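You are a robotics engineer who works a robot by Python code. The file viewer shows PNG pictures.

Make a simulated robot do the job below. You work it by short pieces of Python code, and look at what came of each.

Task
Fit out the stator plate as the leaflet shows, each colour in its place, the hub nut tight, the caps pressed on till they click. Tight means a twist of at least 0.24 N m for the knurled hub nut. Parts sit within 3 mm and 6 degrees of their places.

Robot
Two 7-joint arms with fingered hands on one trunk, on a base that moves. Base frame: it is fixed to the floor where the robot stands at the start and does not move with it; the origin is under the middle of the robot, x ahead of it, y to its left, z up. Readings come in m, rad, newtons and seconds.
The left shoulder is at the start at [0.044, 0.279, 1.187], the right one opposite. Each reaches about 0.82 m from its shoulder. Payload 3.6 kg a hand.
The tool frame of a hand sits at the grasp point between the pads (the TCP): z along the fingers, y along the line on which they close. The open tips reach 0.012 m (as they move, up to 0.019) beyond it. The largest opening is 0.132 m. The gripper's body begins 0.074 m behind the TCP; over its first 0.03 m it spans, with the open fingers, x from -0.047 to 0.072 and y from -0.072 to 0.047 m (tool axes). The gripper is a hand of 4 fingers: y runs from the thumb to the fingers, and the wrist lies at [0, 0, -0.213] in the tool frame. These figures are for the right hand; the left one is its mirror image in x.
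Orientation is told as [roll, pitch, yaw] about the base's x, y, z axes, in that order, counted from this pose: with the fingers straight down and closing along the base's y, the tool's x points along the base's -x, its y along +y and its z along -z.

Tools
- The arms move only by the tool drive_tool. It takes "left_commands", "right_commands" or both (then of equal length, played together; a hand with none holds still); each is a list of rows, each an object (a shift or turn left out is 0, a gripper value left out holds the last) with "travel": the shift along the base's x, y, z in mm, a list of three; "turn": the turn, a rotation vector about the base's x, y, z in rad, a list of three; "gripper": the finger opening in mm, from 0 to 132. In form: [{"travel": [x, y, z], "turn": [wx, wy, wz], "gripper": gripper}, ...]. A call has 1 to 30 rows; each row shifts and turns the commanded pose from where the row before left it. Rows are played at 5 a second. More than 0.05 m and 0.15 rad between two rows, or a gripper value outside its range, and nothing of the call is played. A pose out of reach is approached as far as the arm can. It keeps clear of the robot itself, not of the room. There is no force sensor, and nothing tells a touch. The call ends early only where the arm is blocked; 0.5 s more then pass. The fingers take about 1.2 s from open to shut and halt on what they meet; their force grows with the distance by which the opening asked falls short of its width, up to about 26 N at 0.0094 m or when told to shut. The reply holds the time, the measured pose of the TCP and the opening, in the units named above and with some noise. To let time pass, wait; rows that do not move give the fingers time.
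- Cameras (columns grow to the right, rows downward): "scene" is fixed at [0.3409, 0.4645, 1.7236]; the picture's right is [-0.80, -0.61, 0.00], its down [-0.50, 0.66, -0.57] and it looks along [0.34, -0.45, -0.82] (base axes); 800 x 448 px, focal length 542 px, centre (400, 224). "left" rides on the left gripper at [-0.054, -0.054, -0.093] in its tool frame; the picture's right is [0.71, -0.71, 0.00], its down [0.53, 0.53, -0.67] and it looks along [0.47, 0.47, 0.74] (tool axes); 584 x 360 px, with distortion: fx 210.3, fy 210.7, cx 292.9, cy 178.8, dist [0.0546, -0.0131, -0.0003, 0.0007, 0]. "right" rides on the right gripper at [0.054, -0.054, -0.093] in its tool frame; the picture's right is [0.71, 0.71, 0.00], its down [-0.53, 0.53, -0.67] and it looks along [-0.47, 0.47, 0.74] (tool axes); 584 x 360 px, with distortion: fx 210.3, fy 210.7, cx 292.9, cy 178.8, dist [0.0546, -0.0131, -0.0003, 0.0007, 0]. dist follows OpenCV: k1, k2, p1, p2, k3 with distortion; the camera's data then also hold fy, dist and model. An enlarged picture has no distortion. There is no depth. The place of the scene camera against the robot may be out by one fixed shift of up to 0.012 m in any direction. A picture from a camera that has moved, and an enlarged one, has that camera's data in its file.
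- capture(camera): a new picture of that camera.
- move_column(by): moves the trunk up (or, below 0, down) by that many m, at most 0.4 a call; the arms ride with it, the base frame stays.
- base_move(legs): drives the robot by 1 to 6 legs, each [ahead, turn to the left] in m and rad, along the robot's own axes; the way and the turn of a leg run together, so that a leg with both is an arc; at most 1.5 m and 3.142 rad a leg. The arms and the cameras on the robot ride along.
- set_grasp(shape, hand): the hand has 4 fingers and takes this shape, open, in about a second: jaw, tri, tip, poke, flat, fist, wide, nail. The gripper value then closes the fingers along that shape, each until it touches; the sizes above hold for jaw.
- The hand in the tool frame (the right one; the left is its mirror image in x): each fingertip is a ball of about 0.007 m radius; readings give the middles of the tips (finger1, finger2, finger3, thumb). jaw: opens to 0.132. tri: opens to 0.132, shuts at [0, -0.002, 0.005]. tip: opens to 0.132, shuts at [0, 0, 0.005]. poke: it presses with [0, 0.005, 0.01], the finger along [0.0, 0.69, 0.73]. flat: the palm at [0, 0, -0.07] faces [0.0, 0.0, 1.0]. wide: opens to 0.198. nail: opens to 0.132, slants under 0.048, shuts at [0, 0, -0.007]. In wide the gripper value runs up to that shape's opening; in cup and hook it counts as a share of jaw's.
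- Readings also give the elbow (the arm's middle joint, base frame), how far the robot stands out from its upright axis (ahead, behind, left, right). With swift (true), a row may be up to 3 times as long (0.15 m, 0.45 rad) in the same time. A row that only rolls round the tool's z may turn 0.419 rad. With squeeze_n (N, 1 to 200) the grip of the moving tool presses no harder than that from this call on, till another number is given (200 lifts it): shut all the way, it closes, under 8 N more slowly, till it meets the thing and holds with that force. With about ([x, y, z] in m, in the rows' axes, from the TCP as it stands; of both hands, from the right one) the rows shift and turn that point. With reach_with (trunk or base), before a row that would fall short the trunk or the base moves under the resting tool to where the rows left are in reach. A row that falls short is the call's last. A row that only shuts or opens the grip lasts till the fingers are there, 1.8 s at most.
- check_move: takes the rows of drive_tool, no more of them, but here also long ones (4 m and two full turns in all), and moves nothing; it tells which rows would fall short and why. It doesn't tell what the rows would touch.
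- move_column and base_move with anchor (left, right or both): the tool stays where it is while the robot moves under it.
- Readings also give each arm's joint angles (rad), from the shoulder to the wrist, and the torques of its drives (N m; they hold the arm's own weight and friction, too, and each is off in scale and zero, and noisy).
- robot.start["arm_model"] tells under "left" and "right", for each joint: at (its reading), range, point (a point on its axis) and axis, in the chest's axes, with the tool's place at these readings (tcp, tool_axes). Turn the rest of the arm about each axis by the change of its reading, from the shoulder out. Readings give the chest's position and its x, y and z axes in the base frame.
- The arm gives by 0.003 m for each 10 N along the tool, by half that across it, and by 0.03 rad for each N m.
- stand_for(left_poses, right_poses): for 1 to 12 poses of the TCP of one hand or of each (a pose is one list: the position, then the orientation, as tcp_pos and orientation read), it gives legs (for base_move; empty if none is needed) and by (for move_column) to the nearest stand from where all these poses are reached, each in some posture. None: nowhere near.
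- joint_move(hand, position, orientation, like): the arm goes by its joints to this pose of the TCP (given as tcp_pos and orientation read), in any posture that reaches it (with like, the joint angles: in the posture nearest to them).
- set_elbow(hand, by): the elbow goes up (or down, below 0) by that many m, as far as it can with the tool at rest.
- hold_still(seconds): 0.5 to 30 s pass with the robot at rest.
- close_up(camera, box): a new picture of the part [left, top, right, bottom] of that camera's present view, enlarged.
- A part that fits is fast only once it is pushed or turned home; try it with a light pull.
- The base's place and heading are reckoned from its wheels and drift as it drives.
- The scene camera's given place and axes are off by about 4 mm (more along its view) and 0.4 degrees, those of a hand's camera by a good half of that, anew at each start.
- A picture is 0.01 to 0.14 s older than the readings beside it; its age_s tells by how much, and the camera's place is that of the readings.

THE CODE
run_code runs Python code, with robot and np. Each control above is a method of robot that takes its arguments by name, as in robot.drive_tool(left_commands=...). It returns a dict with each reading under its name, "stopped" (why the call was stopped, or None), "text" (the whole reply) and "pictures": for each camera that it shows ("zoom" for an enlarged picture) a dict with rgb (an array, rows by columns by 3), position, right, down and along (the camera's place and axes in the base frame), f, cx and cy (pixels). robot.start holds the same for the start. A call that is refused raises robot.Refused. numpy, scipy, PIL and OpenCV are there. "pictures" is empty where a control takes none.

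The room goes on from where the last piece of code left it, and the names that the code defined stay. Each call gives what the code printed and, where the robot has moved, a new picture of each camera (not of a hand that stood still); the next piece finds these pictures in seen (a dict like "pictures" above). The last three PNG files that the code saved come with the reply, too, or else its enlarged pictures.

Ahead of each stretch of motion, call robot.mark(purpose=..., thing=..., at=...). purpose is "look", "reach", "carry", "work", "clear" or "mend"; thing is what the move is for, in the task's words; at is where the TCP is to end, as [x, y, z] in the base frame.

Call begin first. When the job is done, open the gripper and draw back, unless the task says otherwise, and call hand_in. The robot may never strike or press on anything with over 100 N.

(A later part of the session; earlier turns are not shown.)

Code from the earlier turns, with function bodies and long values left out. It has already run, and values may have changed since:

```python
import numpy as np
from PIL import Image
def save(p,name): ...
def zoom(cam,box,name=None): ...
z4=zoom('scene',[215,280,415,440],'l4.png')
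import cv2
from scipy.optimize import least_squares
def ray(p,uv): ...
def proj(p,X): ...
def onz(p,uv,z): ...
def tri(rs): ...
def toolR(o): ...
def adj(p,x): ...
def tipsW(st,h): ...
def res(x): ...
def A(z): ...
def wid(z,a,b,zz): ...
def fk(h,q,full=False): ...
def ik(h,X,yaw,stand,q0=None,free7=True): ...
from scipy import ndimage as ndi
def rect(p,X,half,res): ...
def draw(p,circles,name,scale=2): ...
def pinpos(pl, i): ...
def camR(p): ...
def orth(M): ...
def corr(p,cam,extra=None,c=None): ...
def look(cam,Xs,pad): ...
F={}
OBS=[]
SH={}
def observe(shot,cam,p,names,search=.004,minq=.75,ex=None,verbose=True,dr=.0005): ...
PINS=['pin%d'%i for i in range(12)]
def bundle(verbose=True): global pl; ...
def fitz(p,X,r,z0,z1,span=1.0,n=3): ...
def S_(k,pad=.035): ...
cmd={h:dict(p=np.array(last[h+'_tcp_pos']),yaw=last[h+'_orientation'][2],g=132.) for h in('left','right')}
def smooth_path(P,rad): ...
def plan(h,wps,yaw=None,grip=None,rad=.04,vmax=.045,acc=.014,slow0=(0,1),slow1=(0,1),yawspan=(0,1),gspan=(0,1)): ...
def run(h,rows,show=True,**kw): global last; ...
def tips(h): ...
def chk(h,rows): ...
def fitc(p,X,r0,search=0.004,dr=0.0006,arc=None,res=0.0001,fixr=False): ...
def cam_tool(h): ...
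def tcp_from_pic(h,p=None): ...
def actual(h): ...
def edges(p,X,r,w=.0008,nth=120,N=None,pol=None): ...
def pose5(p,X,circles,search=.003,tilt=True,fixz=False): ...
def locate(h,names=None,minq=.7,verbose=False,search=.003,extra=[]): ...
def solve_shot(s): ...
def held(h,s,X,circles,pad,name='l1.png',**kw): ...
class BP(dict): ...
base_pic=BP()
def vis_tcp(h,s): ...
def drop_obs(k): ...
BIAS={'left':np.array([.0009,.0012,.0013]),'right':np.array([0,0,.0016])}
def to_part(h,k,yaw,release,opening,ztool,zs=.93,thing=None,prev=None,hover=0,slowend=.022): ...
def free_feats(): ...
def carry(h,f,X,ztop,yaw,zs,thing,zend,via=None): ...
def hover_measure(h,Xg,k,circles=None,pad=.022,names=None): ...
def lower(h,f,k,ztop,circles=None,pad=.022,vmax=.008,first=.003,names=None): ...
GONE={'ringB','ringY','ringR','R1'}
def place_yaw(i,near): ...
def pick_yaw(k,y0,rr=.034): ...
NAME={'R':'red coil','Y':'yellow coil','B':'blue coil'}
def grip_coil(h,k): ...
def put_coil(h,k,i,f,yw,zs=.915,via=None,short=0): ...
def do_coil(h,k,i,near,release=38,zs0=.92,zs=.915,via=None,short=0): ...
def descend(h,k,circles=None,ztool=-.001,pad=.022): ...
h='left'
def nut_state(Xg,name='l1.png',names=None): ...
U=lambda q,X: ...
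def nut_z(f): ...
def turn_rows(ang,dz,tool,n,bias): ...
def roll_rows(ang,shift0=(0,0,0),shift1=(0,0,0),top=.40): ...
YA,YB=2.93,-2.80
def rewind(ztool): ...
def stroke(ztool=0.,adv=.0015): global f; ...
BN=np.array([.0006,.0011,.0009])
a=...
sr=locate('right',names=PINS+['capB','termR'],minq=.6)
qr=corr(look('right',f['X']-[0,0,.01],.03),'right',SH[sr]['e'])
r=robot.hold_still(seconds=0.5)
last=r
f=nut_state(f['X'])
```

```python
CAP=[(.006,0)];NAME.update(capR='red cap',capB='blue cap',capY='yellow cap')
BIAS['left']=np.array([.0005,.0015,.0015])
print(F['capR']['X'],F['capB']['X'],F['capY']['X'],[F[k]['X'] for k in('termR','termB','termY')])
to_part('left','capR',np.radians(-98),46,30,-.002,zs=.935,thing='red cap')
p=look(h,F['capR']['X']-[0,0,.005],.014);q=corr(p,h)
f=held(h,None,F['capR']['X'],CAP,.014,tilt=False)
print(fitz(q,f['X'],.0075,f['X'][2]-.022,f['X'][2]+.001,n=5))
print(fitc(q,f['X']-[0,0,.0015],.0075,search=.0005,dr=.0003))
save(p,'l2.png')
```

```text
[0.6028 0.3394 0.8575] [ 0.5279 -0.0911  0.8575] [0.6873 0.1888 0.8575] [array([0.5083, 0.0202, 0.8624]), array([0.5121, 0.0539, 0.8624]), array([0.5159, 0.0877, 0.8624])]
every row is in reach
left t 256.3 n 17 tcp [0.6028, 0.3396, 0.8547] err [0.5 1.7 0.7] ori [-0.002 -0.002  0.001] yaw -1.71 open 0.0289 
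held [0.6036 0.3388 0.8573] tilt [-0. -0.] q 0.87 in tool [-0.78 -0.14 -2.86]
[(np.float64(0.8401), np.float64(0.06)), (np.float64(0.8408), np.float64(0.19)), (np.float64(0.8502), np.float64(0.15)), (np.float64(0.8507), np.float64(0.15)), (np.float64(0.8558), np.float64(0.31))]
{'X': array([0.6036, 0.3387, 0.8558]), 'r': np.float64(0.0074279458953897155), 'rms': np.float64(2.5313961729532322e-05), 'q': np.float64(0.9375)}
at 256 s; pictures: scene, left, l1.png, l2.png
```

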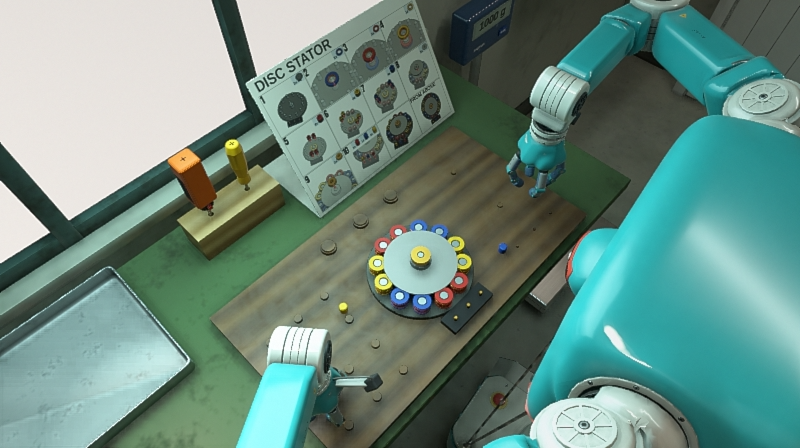

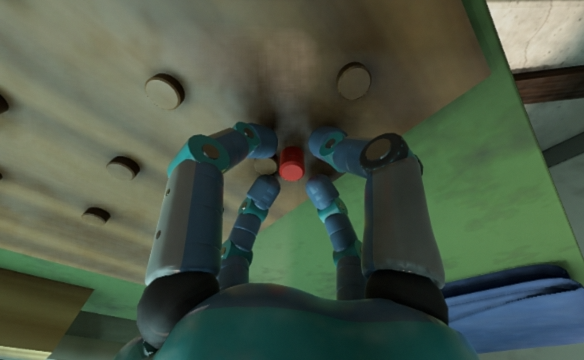

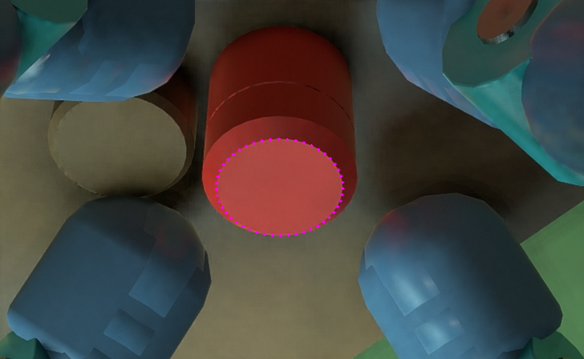

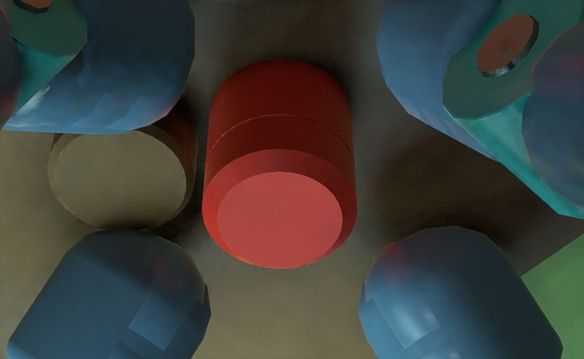

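```python
p=look(h,f['X']-[0,0,.008],.024);q=corr(p,h)
qs=corr(z4,'scene');gs=fitc(qs,onz(qs,(418,323),.846),.0075,search=.002,dr=.0007)
g=fitc(q,gs['X'],.007,search=.004,dr=.0007);print(gs,g)
Xs,_=tri([U(q,g['X']),U(qs,gs['X'])]);print(Xs,_,fitz(q,Xs,.008,.835,.85,n=4))
T,Rt=tcp_from_pic(h,p);print('stud top in tool',Rt.T@(Xs-T)*1000,'cap',f['tool']*1000,tips(h))
draw(q,[(g['X'],g['r'])],'l1.png',1);
```

```text
{'X': array([0.6155, 0.3279, 0.846 ]), 'r': np.float64(0.00681909917479824), 'rms': np.float64(0.00011223865145375524), 'q': np.float64(0.9166666666666666)} {'X': array([0.617, 0.328, 0.846]), 'r': np.float64(0.006869988761548413), 'rms': np.float64(4.282117987933769e-05), 'q': np.float64(0.4791666666666667)}
[0.6155 0.3278 0.8473] [np.float64(0.00048668033544500713), np.float64(0.0004866803354449064)] [(np.float64(0.847), np.float64(0.06)), (np.float64(0.8478), np.float64(0.09)), (np.float64(0.8489), np.float64(0.08)), (np.float64(0.8495), np.float64(0.16))]
stud top in tool [-9.9669 13.1782  7.1434] cap [-0.7776 -0.137  -2.8643] [[-21.1  -0.4   4.8]
 [  0.   21.3   4.9]
 [ 21.1   0.3   4.7]
 [ -0.2 -22.    4.5]]
at 256 s; pictures: l1.png
```

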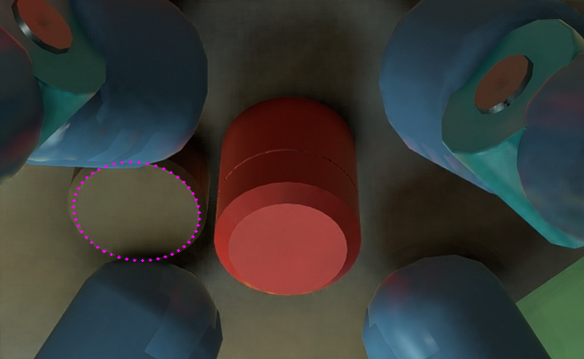

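```python
d=toolR([0,0,cmd[h]['yaw']])@(f['tool']-[0,0,.0008])
run(h,[{'travel':(d*1000).tolist()},{'gripper':0}],squeeze_n=12);print(tips(h))
f=held(h,None,f['X'],CAP,.014,tilt=False,search=.002)
print(pose5(corr(look(h,f['X'],.014),h),f['X'],CAP,search=.001))
```

```text
left t 257.9 n 2 tcp [0.6026, 0.3402, 0.8589] err [0.6 3.  1.2] ori [-0.002 -0.002 -0.001] yaw -1.71 open 0.0091 
[[-11.9   0.7   5.3]
 [ -0.1  12.3   5.1]
 [ 11.    0.2   4.9]
 [ -0.5 -10.    5.6]]
held [0.6082 0.3405 0.8506] tilt [ 0. -0.] q 0.24 in tool [ 3.75  5.16 10.47]
{'X': array([0.6077, 0.3398, 0.8515]), 'N': array([ 0.054, -0.033,  0.998]), 'tilt': array([ 3.1, -1.9]), 'q': np.float64(0.3)}
at 258 s; pictures: scene, left, l1.png
```

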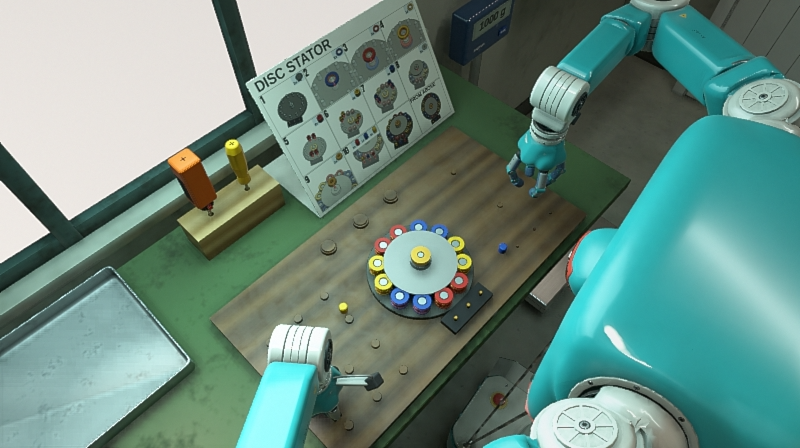

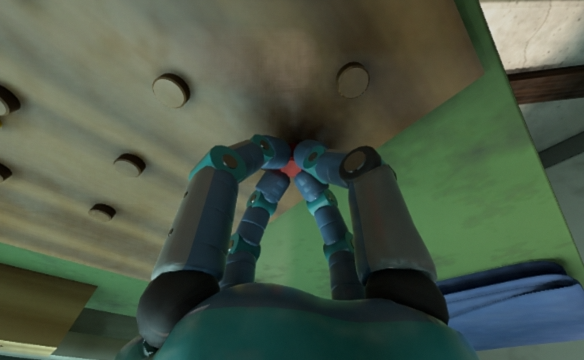

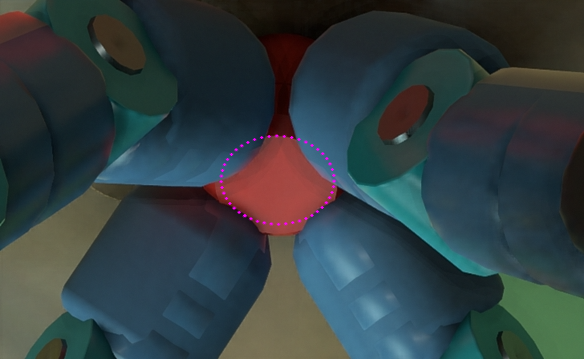

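```python
def capmask(rgb,col):
    hsv=cv2.cvtColor(cv2.GaussianBlur(rgb,(3,3),0),cv2.COLOR_RGB2HSV).astype(int);H_,S__,V=hsv[...,0],hsv[...,1],hsv[...,2]
    if col=='R': m=((H_<9)|(H_>172))&(S__>110)
    elif col=='Y': m=(H_>18)&(H_<38)&(S__>130)
    else: m=(H_>106)&(H_<125)&(S__>165)
    m=ndi.binary_opening(m,iterations=1);return ndi.binary_closing(m,iterations=1)
def cap_fit(h,s,X,col,freez=False,name='l1.png',search=.0025):
    p=look(h,X-[0,0,.005],.012);q=corr(p,h,SH[s]['e'] if s else None);o=q['position']
    m=capmask(p['rgb'],col);inner=ndi.binary_erosion(m,iterations=3)
    im=ndi.gaussian_filter(np.sqrt(p['rgb'].astype(float)+10),(1,1,0))
    gy,gx=np.gradient(im.sum(2));G=np.hypot(gx,gy)*inner
    a0=np.arctan2(*(o-X)[1::-1]);th=np.linspace(0,2*np.pi,180,endpoint=False);tn=a0+np.linspace(-1.2,1.2,60)
    C=np.r_[np.stack([.006*np.cos(th),.006*np.sin(th),0*th],1),np.stack([.00747*np.cos(tn),.00747*np.sin(tn),0*tn-.0015],1)]
    sil=np.r_[np.stack([.00747*np.cos(tn+np.pi),.00747*np.sin(tn+np.pi),0*tn-.0015],1),np.stack([.00747*np.cos(tn),.00747*np.sin(tn),0*tn-.0167],1)]
    Gs=np.sqrt(ndi.gaussian_filter(G,1))
    def sc(x):
        uv=proj(q,C+x)-.5;return ndi.map_coordinates(Gs,[uv[:,1],uv[:,0]],order=1).sum()
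    g=np.arange(-search,search+1e-9,.0001);best=max(((sc(X+[a,b,0]),a,b) for a in g for b in g));Xb=X+[best[1],best[2],0]
    from scipy.optimize import minimize
    n=3 if freez else 2
    r=minimize(lambda d:-sc(Xb+np.r_[d,0][:3]/1000),np.zeros(n),method='Nelder-Mead',options=dict(initial_simplex=np.r_[np.zeros((1,n)),.1*np.eye(n)],xatol=.005))
    Xb=Xb+np.r_[r.x,0][:3]/1000
    out=cv2.resize(p['rgb'],None,fx=2,fy=2,interpolation=cv2.INTER_CUBIC)
    for u in proj(q,np.r_[C[::3],sil[::3]]+Xb)*2-.5: cv2.circle(out,(int(u[0]*16),int(u[1]*16)),16,(255,255,255),-1,cv2.LINE_AA,4)
    c=proj(q,Xb-[0,0,.005])[0]*2;x0=int(np.clip(c[0]-300,0,out.shape[1]-600));Image.fromarray(out[:,x0:x0+600]).save(name)
    T,Rt=tcp_from_pic(h,p);q0=corr(p,h);Xu=q0['position']+camR(q0)@camR(q).T@(Xb-o)
    f=dict(X=Xb,tool=Rt.T@(Xu-T),score=-r.fun,N=np.array([0,0,1.]));print('cap',Xb,'in tool',(f['tool']*1000).round(2),'score',round(-r.fun,1));return f
def from_tool(h,s,t):
    T,Rt=tcp_from_pic(h) if s is None else vis_tcp(h,s)
    return T+Rt@t
f=cap_fit(h,None,from_tool(h,None,np.array([0,0,.0008])),'R')
f2=cap_fit(h,None,f['X'],'R',freez=True,name='l2.png',search=.0002)
```

```text
cap [0.6024 0.3361 0.8603] in tool [-1.45  0.04  0.8 ] score 51.2
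cap [0.6032 0.3367 0.859 ] in tool [-0.7   0.79  2.11] score 53.5
at 258 s; pictures: l1.png, l2.png
```

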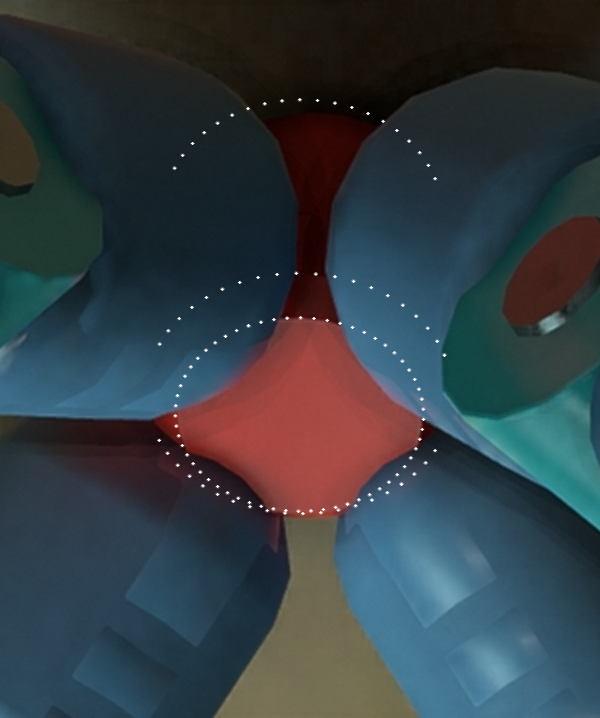

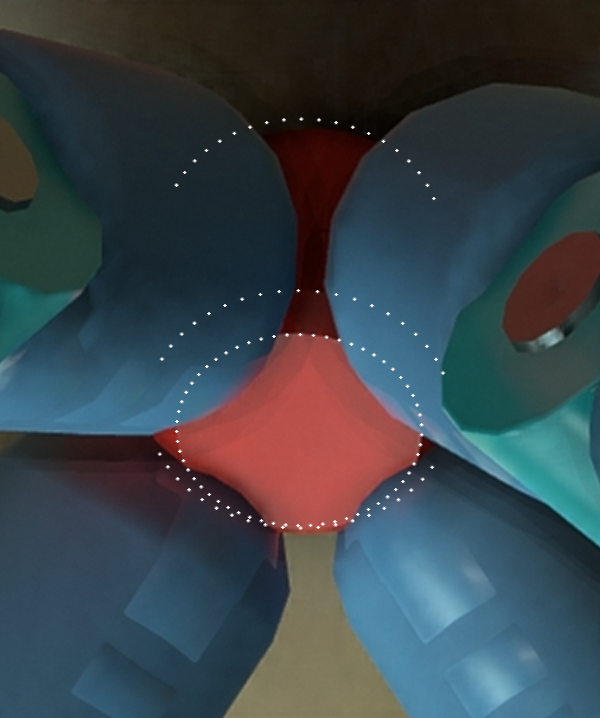

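```python
def fingermask(rgb,col):
    hsv=cv2.cvtColor(cv2.GaussianBlur(rgb,(3,3),0),cv2.COLOR_RGB2HSV).astype(int);H_,S__,V=hsv[...,0],hsv[...,1],hsv[...,2]
    if col=='B': m=(H_>80)&(H_<=107)&(S__>70)&(V>22)
    else: m=(H_>80)&(H_<150)&(S__>45)&(V>22)
    return ndi.binary_opening(m,iterations=1)
CAPC=[(.006,0),(.00745,.0015),(.00745,.0068),(.00745,.01655)]
def cap_pts(x,o):
    X=x[:3]/1000;n=np.array([x[3]/100,x[4]/100,1]);n/=np.linalg.norm(n)
    a=(o-X)-n*((o-X)@n);a/=np.linalg.norm(a);b=np.cross(n,a);P=[];Nn=[]
    def add(r,dz,th):
        D=np.outer(np.cos(th),a)+np.outer(np.sin(th),b);P.append(X-n*dz+r*D);Nn.append(D)
    add(*CAPC[0],np.linspace(-2.5,2.5,110));add(*CAPC[1],np.linspace(-np.pi,np.pi,140,endpoint=False))
    add(*CAPC[3],np.linspace(-1.4,1.4,90))
    for dz in np.linspace(.0025,.0155,20): add(.00745,dz,np.array([-1.47,1.47]))
    return np.concatenate(P),np.concatenate(Nn),n
def cap_edges(q,x,col,w,bad=None):
    o=q['position'];P,D,n=cap_pts(x,o);u=proj(q,P);nn=proj(q,P+D*1e-4)-u;nn/=np.linalg.norm(nn,axis=1)[:,None]
    tg=proj(q,P+np.cross(n,D)*1e-4)-u;tg[-40:]=(proj(q,P+n*1e-4)-u)[-40:];tg/=np.linalg.norm(tg,axis=1)[:,None];nn=np.stack([tg[:,1],-tg[:,0]],1)
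    im=ndi.gaussian_filter(np.sqrt(q['rgb'].astype(float)+6),(.8,.8,0));bad=ndi.binary_dilation(fingermask(q['rgb'],col),iterations=3) if bad is None else bad
    t=np.linspace(-w,w,41);S_=u[:,None]+t[None,:,None]*nn[:,None]-.5
    V=np.stack([ndi.map_coordinates(im[...,k],[S_[...,1],S_[...,0]],order=1) for k in range(3)],-1)
    B=ndi.map_coordinates(bad.astype(float),[S_[...,1],S_[...,0]],order=0)>0
    g=np.linalg.norm(np.gradient(V,axis=1),axis=2)/(t[1]-t[0]);k=g.argmax(1);i=np.arange(len(u))
    v=(k>0)&(k<40)&(g[i,k]>.22)&~B[i,k]&~B[:,20]
    return v,u+t[k][:,None]*nn,nn
def cap_pose(views,X,col,tilt0=(0,0),zsig=.0007,name='l1.png',ws=(9,6,4,3),tsig=8):
    x=np.r_[np.array(X)*1000,tilt0].astype(float);z0=x[2]
    for w in ws:
        E=[cap_edges(q,x,col,max(2.5,w*q['f']/np.linalg.norm(q['position']-X)/10000)) for q in views]
        def rs(x):
            out=[]
            for q,(v,e,nn) in zip(views,E):
                u=proj(q,cap_pts(x,q['position'])[0]);out.append(((u-e)*nn).sum(1)[v])
            return np.r_[np.concatenate(out),(x[2]-z0)/(zsig*1000)*1.5,x[3:]/tsig]
        s=least_squares(rs,x,loss='cauchy',f_scale=1.);x=s.x
    ims=[]
    for q,(v,e,nn) in zip(views,E):
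        out=cv2.resize(q['rgb'],None,fx=2,fy=2,interpolation=cv2.INTER_CUBIC);out=(255*(out/255.)**.7).astype(np.uint8)
        P,_,n=cap_pts(x,q['position'])
        for u in proj(q,P[::3])*2-.5: cv2.circle(out,(int(u[0]*16),int(u[1]*16)),16,(255,255,255),-1,cv2.LINE_AA,4)
        for u in e[v]*2-.5: cv2.circle(out,(int(u[0]*16),int(u[1]*16)),14,(0,255,0),-1,cv2.LINE_AA,4)
        c=proj(q,x[:3]/1000-n*.008)[0]*2;x0=int(np.clip(c[0]-250,0,out.shape[1]-500));y0=int(np.clip(c[1]-300,0,out.shape[0]-600));ims.append(out[y0:y0+600,x0:x0+500])
    Image.fromarray(np.hstack(ims)).save(name)
    X=x[:3]/1000;f=dict(X=X,N=n,bot=X-n*.0168,t=x[3:],inl=int((np.abs(s.fun[:-3])<1.2).sum()),npts=len(s.fun)-3)
    print('cap top',X,'bottom',f['bot'],'tilt deg',np.degrees(x[3:]/100).round(1),'inliers',f['inl'],'/',f['npts']);return f
def in_tool(h,p,q,X):
    T,Rt=tcp_from_pic(h,p);q0=corr(p,h);return Rt.T@(q0['position']+camR(q0)@camR(q).T@(X-q['position'])-T)
p=look(h,f2['X']-[0,0,.007],.012);q=corr(p,h)
f=cap_pose([q],f2['X'],'R',zsig=.0015)
print(in_tool(h,p,q,f['X'])*1000,in_tool(h,p,q,f['bot'])*1000)
```

```text
cap top [0.6033 0.3367 0.859 ] bottom [0.6032 0.3377 0.8422] tilt deg [ 0.3 -3.5] inliers 61 / 69
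[-0.7143  0.8362  2.056 ] [ 0.3586  0.6555 18.8207]
at 258 s; pictures: l1.png
```

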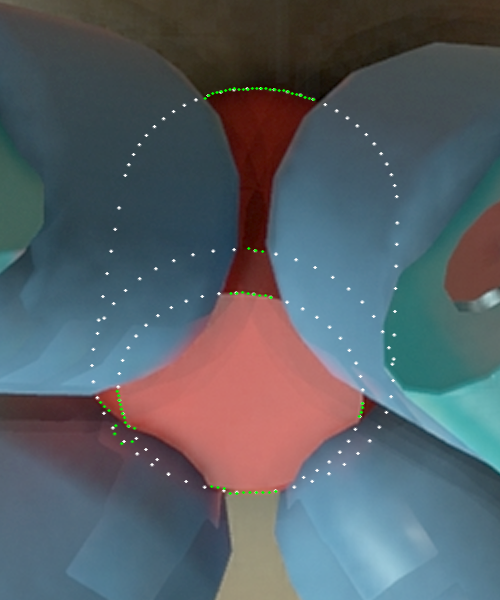

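```python
GONE.add('capR')
tb=in_tool(h,p,q,f['bot']);tt=in_tool(h,p,q,f['X']);f['tool']=tb
Xg=carry(h,f,F['termR']['X'],F['termR']['X'][2]+.005,np.radians(-51.4),.905,'red cap',.871,via=(.515,.14))
def cap_hover(h,col,tt,tb,others=(),names=None,zsig=.0015):
    s=locate(h,names=names or PINS+['termR','termB','termY','screw'],minq=.6)
    print('vis-cmd',((vis_tcp(h,s)[0]-cmd[h]['p'])*1000).round(2))
    Xt=from_tool(h,s,tt);n=Xt-from_tool(h,s,tb);n/=n[2]
    p=look(h,Xt-[0,0,.007],.012);q=corr(p,h,SH[s]['e']);views=[q]
    f=cap_pose(views,Xt,col,tilt0=n[:2]*100,zsig=zsig)
    f['tt']=in_tool(h,p,q,f['X']);f['tb']=in_tool(h,p,q,f['bot']);f['q']=q;f['s']=s;f['p']=p
    print('in tool',(f['tt']*1000).round(2),(f['tb']*1000).round(2));return f
f=cap_hover(h,'R',tt,tb);print('to term',(F['termR']['X']-f['bot'])*1000)
base_pic.pop('right',None)
sr=locate('right',names=PINS+['capB','termR','termB','termY'],minq=.6)
qr=corr(look('right',f['bot'],.02),'right',SH[sr]['e'])
draw(qr,[(f['bot'],.00745),(F['termR']['X'],.0022)],'l2.png',2)
qs=corr(look('scene',f['bot'],.02),'scene');draw(qs,[(f['bot'],.00745),(F['termR']['X'],.0022)],'l3.png',1);
```

```text
every row is in reach
left t 261.5 n 13 tcp [0.5064, 0.0181, 0.8863] err [-1.1  0.1  1.6] ori [0.    0.004 0.   ] yaw -0.9 open 0.0 
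l49 e [ 0.77 -0.42 -0.28 -0.74  1.13  1.88] {'pin2': 0.04, 'pin7': 0.04, 'pin8': 0.04, 'pin9': 0.03, 'termY': 0.01, 'screw': 0.02}
vis-cmd [0.28 0.93 1.14]
cap top [0.5093 0.0202 0.8838] bottom [0.5093 0.0202 0.867 ] tilt deg [ 0. -0.] inliers 2 / 2
in tool [0.05 1.92 2.06] [-0.01  1.88 18.86]
to term [-0.9568  0.0091 -4.6013]
r50 e [ 1.16 -0.1   0.42  0.74 -0.72  1.94] {'pin4': 0.09, 'pin6': 0.01, 'pin7': 0.07, 'pin8': 0.03}
at 262 s; pictures: scene, left, l1.png, l2.png, l3.png
```

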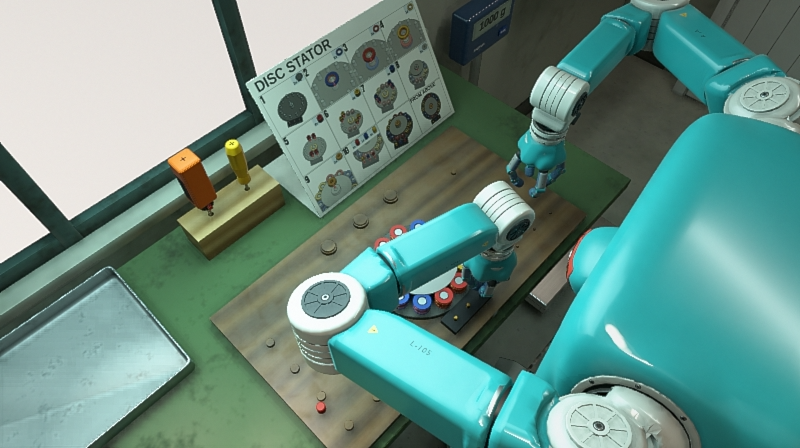

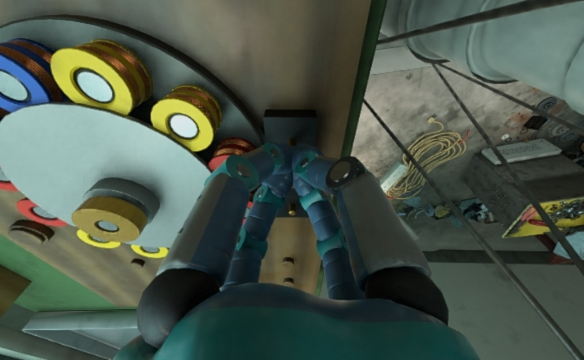

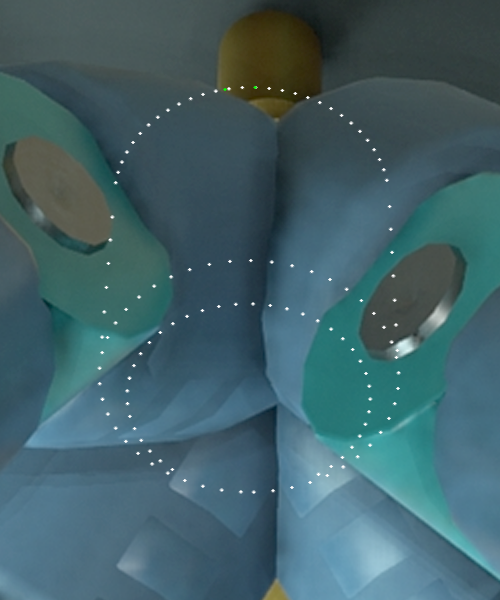

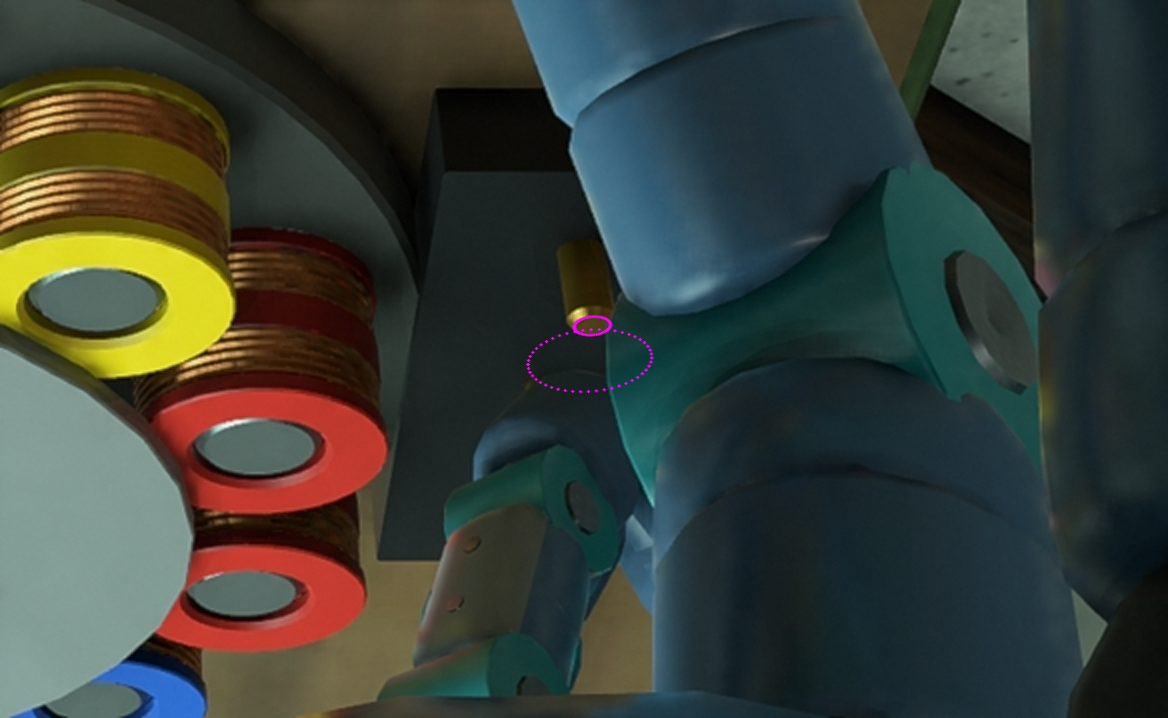

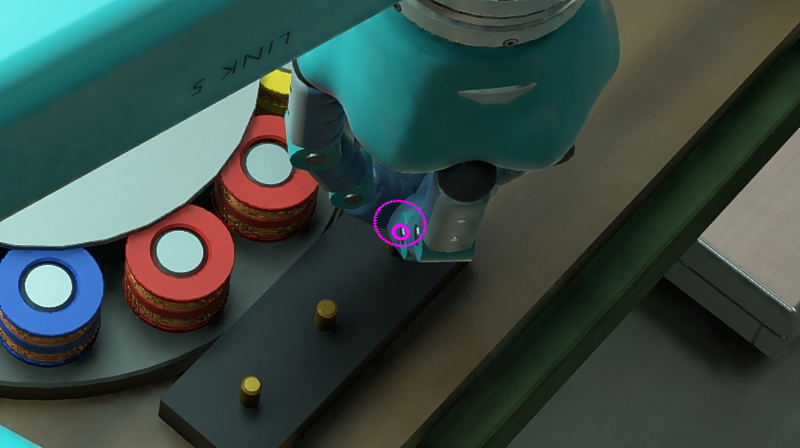

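```python
GONE.discard('capR')
qs=corr(look('scene',F['capR']['X'],.02),'scene')
g=fitc(qs,F['capR']['X'],.006,search=.008,dr=.0002);print(g,(g['X']-F['capR']['X'])*1000)
draw(qs,[(g['X'],.006),(g['X']-[0,0,.0166],.00745)],'l1.png',1)
qs2=corr(look('scene',F['capY']['X'],.02),'scene');save(qs2,'l2.png')
qs3=corr(look('scene',F['capB']['X'],.02),'scene');save(qs3,'l3.png')
```

```text
{'X': array([0.6014, 0.3429, 0.8575]), 'r': np.float64(0.006026094428339281), 'rms': np.float64(2.2253168120936757e-05), 'q': np.float64(1.0)} [-1.3341  3.4276  0.    ]
at 262 s; pictures: l1.png, l2.png, l3.png
```

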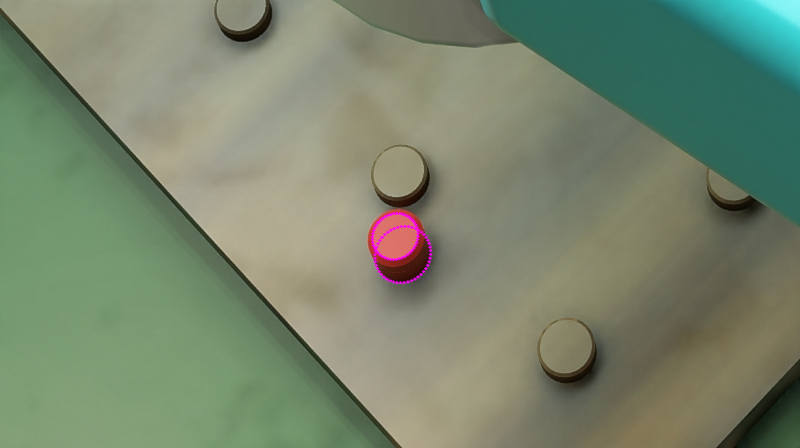

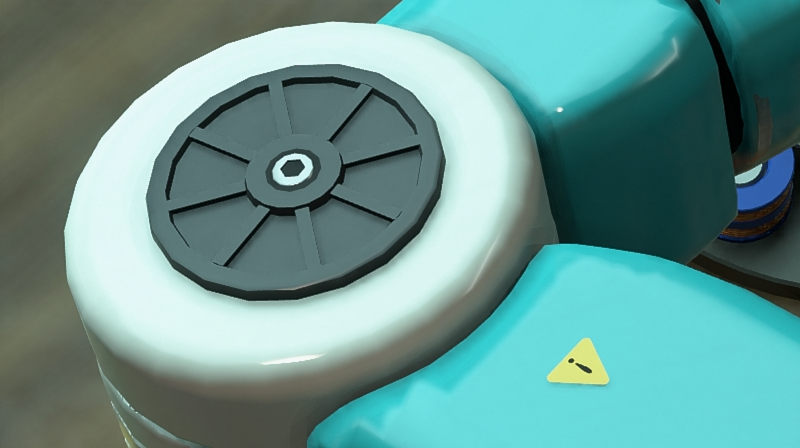

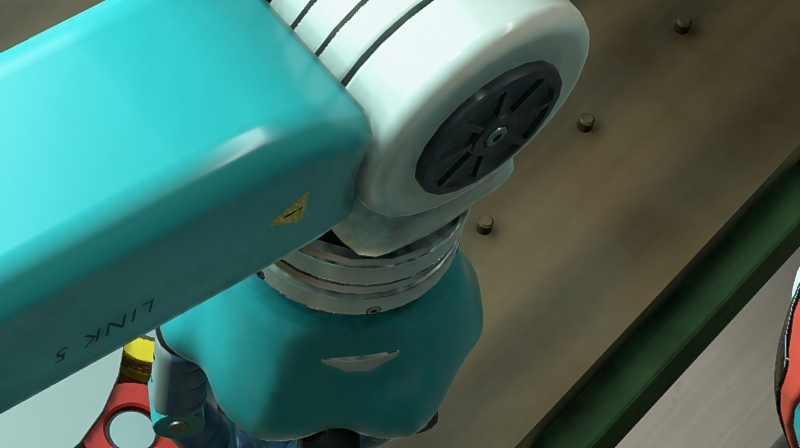

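```python
F['capR']['X']=g['X']+[.0004,-.0004,0];OBS[:]=[o for o in OBS if o['k']!='capR']
X=F['capR']['X'];c0=cmd[h]['p'].copy();tg=X+[0,0,-.0028+.02]-BIAS[h]
rows=plan(h,[[c0[0],c0[1]+.01,.908],[tg[0],tg[1],.908],tg],yaw=np.radians(-92),grip=30,rad=[(.02,.05),(.06,.028)],yawspan=(.1,.85),gspan=(.1,.6))
assert chk(h,rows);robot.mark(purpose='mend',thing='red cap',at=(X+[0,0,-.0028]).tolist());run(h,rows)
def cap_open(h,X,col):
    p=look(h,X-[0,0,.007],.013);q=corr(p,h);g=fitc(q,X,.006,search=.003,dr=.0002)
    f=cap_pose([q],g['X'],col,zsig=.001,tsig=.1);f['tt']=in_tool(h,p,q,f['X']);print('in tool',(f['tt']*1000).round(2),tips(h).round(1).tolist());return f
f=cap_open(h,X,'R')
```

```text
every row is in reach
left t 264.1 n 11 tcp [0.602, 0.3428, 0.8746] err [0.7 1.8 1.4] ori [0.001 0.001 0.006] yaw -1.61 open 0.0305 
cap top [0.6014 0.3431 0.8575] bottom [0.6014 0.3431 0.8407] tilt deg [-0.   0.1] inliers 369 / 375
in tool [-0.11 -0.46 16.93] [[-22.3, -0.3, 5.0], [-0.4, 21.9, 6.0], [22.1, 0.6, 5.1], [-0.4, -22.1, 5.3]]
at 264 s; pictures: scene, left, l1.png
```

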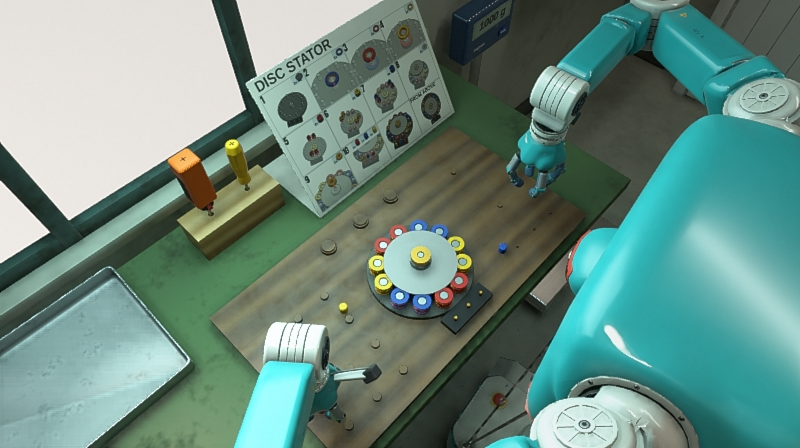

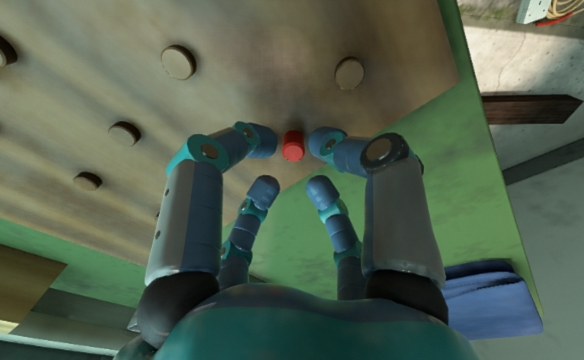

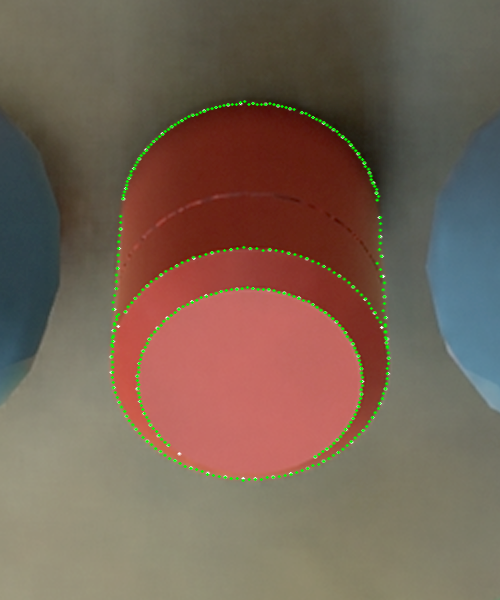

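```python
def cap_grip(h,f,col,zt=-.003,sq=7):
    d=toolR([0,0,cmd[h]['yaw']])@(f['tt']-[0,0,zt])
    run(h,plan(h,[cmd[h]['p']+d],vmax=.01,acc=.006)+[{'gripper':0}],squeeze_n=sq);print(tips(h).round(1).tolist())
    c=tips(h);cx=(c[0,0]+c[2,0])/2000;cy=(c[1,1]+c[3,1])/2000
    X=from_tool(h,None,np.array([cx/2,cy/2,zt]));p=look(h,X-[0,0,.007],.012);q=corr(p,h)
    g=cap_pose([q],X,col,zsig=.001,ws=(14,9,6,4,3));g['tt']=in_tool(h,p,q,g['X']);g['tb']=in_tool(h,p,q,g['bot']);print('in tool',(g['tt']*1000).round(2),(g['tb']*1000).round(2));return g
f=cap_grip(h,f,'R')
```

```text
left t 266.4 n 4 tcp [0.6006, 0.34, 0.855] err [-0.3 -0.9  1.7] ori [0.001 0.001 0.006] yaw -1.61 open 0.0082 
[[-10.2, 0.1, 4.8], [0.2, 12.6, 6.4], [12.8, -0.4, 4.8], [-0.2, -9.9, 5.8]]
cap top [0.6032 0.3417 0.8586] bottom [0.6032 0.3416 0.8418] tilt deg [-0.1  0.5] inliers 142 / 145
in tool [ 0.9   0.81 -2.57] [ 0.79  0.81 14.23]
at 266 s; pictures: scene, left, l1.png
```

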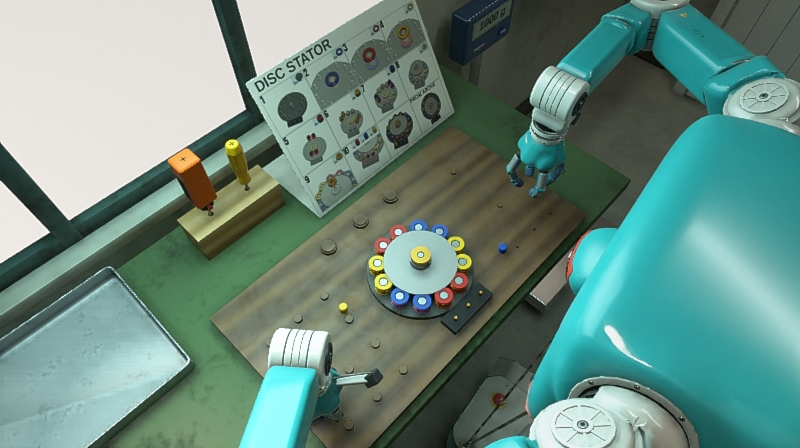

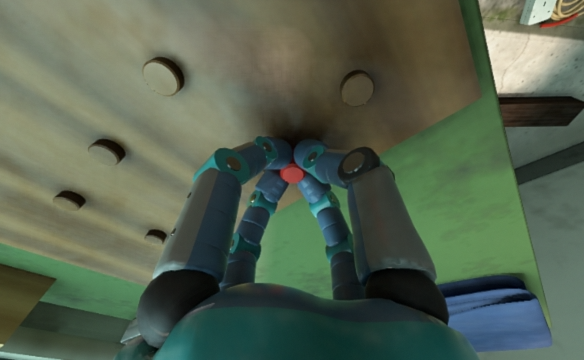

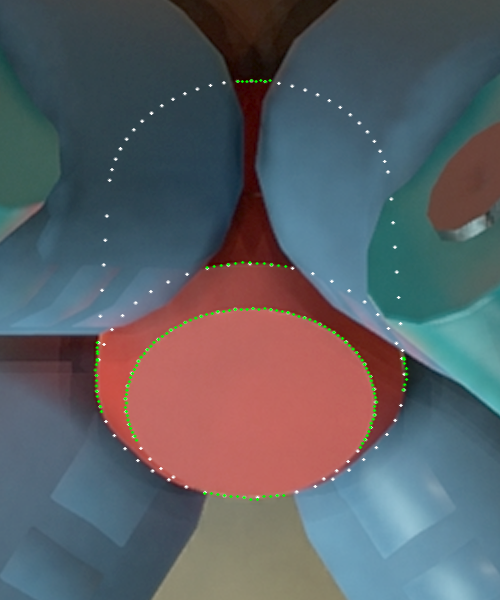

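```python
robot.mark(purpose='carry',thing='red cap',at=[.5083,.0202,.867])
run(h,[{'travel':[0,0,4]},{'travel':[0,0,7]},{'travel':[0,0,5]}]);print(tips(h).round(1).tolist())
X=from_tool(h,None,f['tt']);p=look(h,X-[0,0,.007],.012);q=corr(p,h)
g=cap_pose([q],X,'R',zsig=.001);print(in_tool(h,p,q,g['X'])*1000,in_tool(h,p,q,g['bot'])*1000)
```

```text
left t 267.3 n 3 tcp [0.6006, 0.3414, 0.8695] err [-0.3  0.5  0.2] ori [0.001 0.001 0.006] yaw -1.61 open 0.0085 
[[-10.2, 0.1, 4.8], [0.2, 12.6, 6.4], [12.8, -0.4, 4.8], [0.2, -9.9, 5.2]]
cap top [0.6021 0.3433 0.8722] bottom [0.602  0.3434 0.8554] tilt deg [ 0.3 -0.2] inliers 133 / 141
[ 1.0248  1.0964 -2.3217] [ 1.0964  0.9724 14.4777]
at 267 s; pictures: scene, left, l1.png
```

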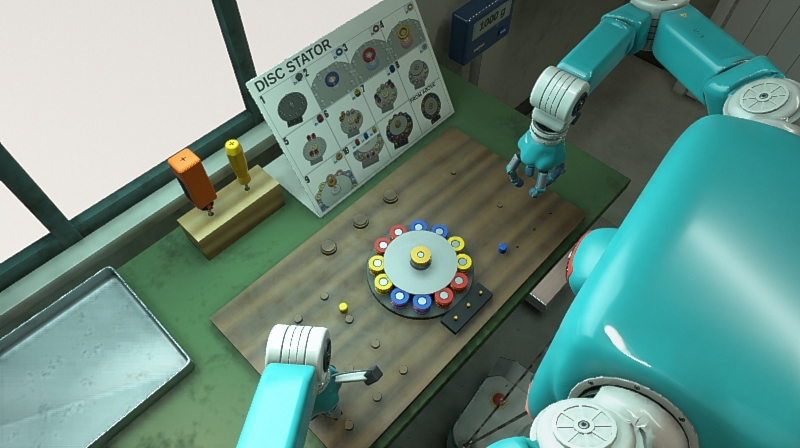

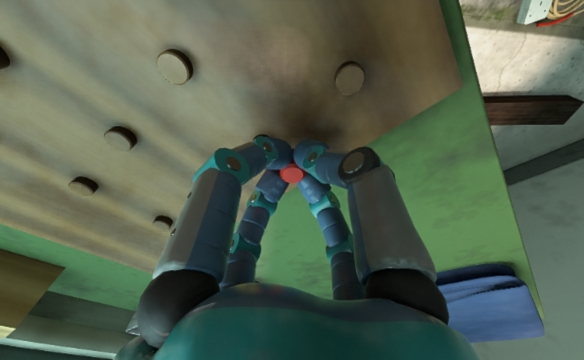

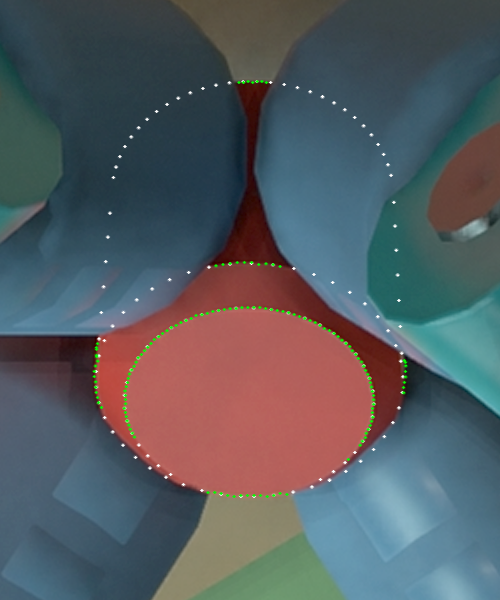

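```python
GONE.add('capR');tt,tb=f['tt'],f['tb'];f['tool']=tb
Xg=carry(h,f,F['termR']['X'],F['termR']['X'][2]+.005,np.radians(-51.4),.902,'red cap',.867,via=(.515,.14))
assert last[h+'_opening']>.005
f=cap_hover(h,'R',tt,tb,zsig=.0005);print('to term',(F['termR']['X']-f['bot'])*1000)
qr=corr(look('right',f['bot'],.02),'right',SH[sr]['e'])
draw(qr,[(f['bot'],.00745),(F['termR']['X'],.0022)],'l2.png',2);
```

```text
every row is in reach
left t 270.4 n 13 tcp [0.5076, 0.0176, 0.8819] err [-0.1  0.   1.8] ori [ 0.002  0.002 -0.002] yaw -0.9 open 0.0086 
l51 e [-0.5  -0.34 -0.8  -1.27  0.42  2.35] {'pin2': 0.03, 'pin7': 0.02, 'pin8': 0.02, 'termY': 0.02, 'screw': 0.01}
vis-cmd [0.44 0.63 1.86]
cap top [0.5085 0.0192 0.8848] bottom [0.5083 0.0193 0.868 ] tilt deg [ 0.8 -0.1] inliers 104 / 109
in tool [ 0.57  0.97 -2.77] [ 0.71  0.77 14.02]
to term [ 0.0393  0.9218 -5.5682]
at 270 s; pictures: scene, left, l1.png, l2.png
```

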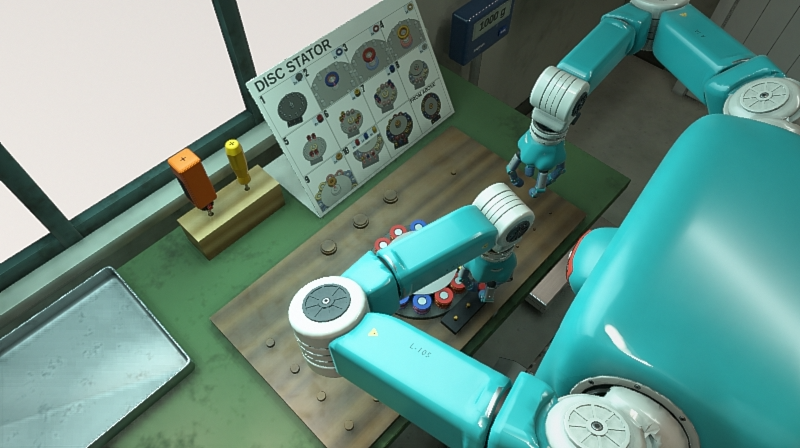

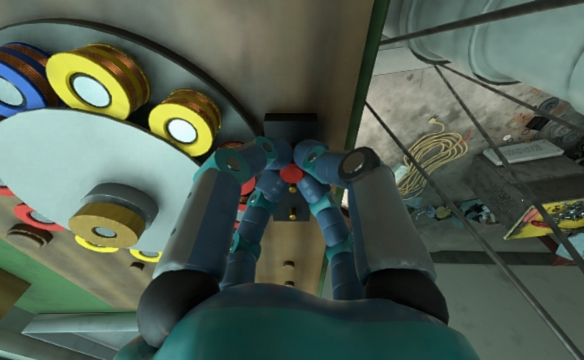

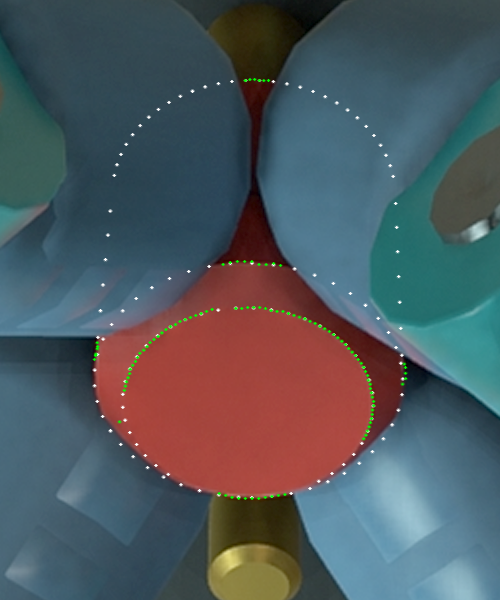

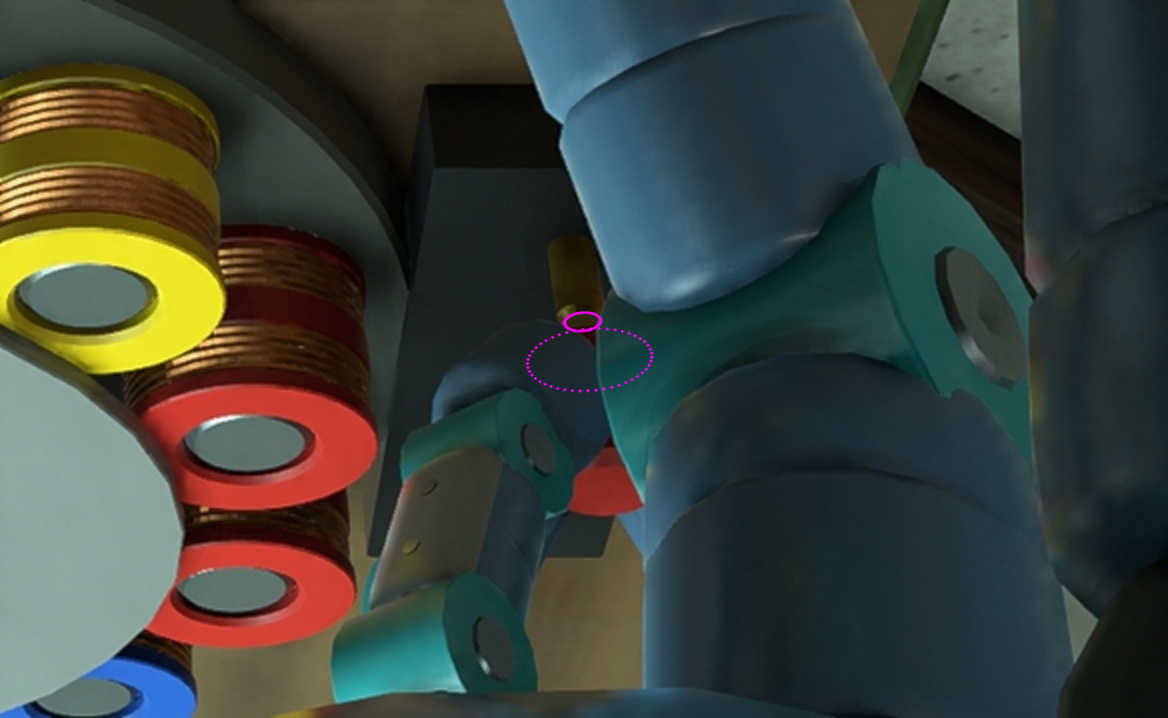

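```python
def cap_state(h,col,k):
    global f
    print('torques',last[h+'_joint torques'],'open',last[h+'_opening'])
    f=cap_hover(h,col,f['tt'],f['tb'],zsig=.0007)
    print('engaged mm',round((F[k]['X'][2]-f['bot'][2])*1000,2),'xy',((F[k]['X']-f['bot'])[:2]*1000).round(2))
d=(F['termR']['X']-f['bot'])*1000
run(h,[{'travel':[d[0],d[1],-2.5]},{'travel':[0,0,d[2]+2.5-1]},{'travel':[0,0,-3]}])
cap_state(h,'R','termR')
```

```text
left t 271.5 n 3 tcp [0.5079, 0.0194, 0.8716] err [0.2 0.9 1. ] ori [0.002 0.002 0.008] yaw -0.9 open 0.0084 
torques [11.61, 1.86, 5.04, 2.39, 0.11, 0.03, 0.13] open 0.0084
l52 e [ 1.57 -1.05  0.29  0.29  0.3   0.35] {'pin2': 0.05, 'pin7': 0.02, 'pin8': 0.01, 'termY': 0.02, 'screw': 0.06}
vis-cmd [0.36 0.72 1.68]
cap top [0.5083 0.0206 0.8746] bottom [0.5086 0.0201 0.8578] tilt deg [-1.1  1.6] inliers 28 / 28
in tool [ 0.95  1.06 -2.38] [ 0.35  0.98 14.41]
engaged mm 4.57 xy [-0.31  0.06]
at 283 s; pictures: scene, left, l1.png
```

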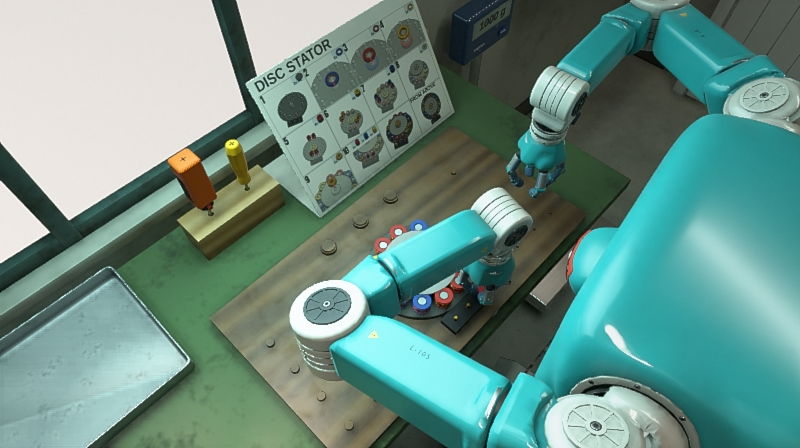

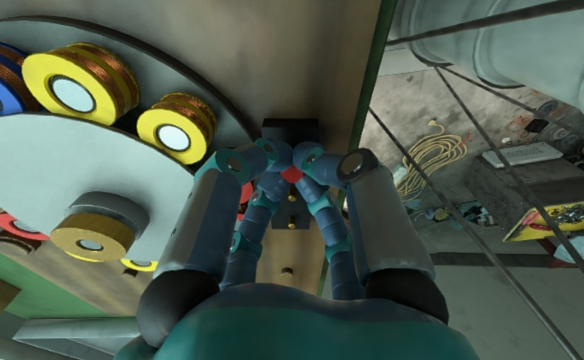

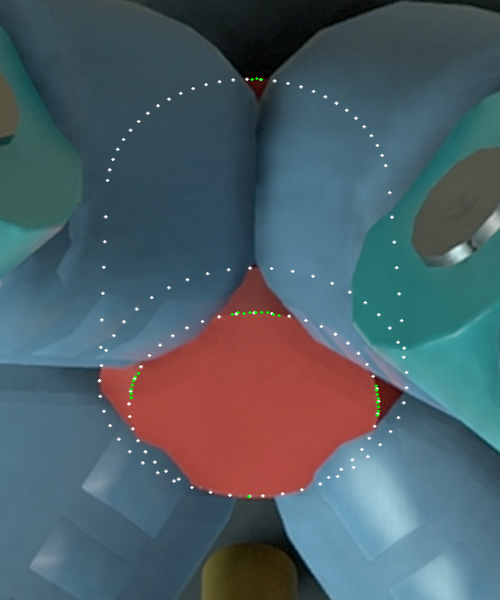

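```python
robot.mark(purpose='work',thing='red cap',at=[.5083,.0202,.8665])
run(h,[{'travel':[0,0,-3]},{'travel':[0,0,-3]},{'travel':[0,0,-2.5]},{'travel':[0,0,-1.5]}],squeeze_n=9);print(tips(h).round(1).tolist())
cap_state(h,'R','termR')
qr=corr(look('right',f['bot'],.02),'right',SH[sr]['e'])
draw(qr,[(f['X'],.006)],'l2.png',2);
```

```text
left t 284.7 n 4 tcp [0.5079, 0.019, 0.8648] err [0.2 0.5 4.2] ori [ 0.002 -0.002  0.006] yaw -0.9 open 0.0084 
[[-8.9, 0.6, 3.8], [0.8, 10.6, 5.4], [11.7, 0.1, 3.8], [0.0, -9.3, 4.7]]
torques [9.43, 2.3, 2.61, 1.4, -0.05, 0.14, 0.1] open 0.0084
l53 e [ 0.6  -0.53  0.34 -0.1  -0.69  0.46] {'pin7': 0.03, 'pin8': 0.02, 'termB': 0.02, 'termY': 0.02, 'screw': 0.0}
vis-cmd [0.54 0.49 5.76]
cap top [0.5083 0.0206 0.8691] bottom [0.5083 0.0206 0.8523] tilt deg [ 0.2 -0. ] inliers 32 / 32
in tool [ 1.21  1.06 -2.78] [ 1.28  1.03 14.02]
engaged mm 10.1 xy [ 0.05 -0.41]
at 285 s; pictures: scene, left, l1.png, l2.png
```

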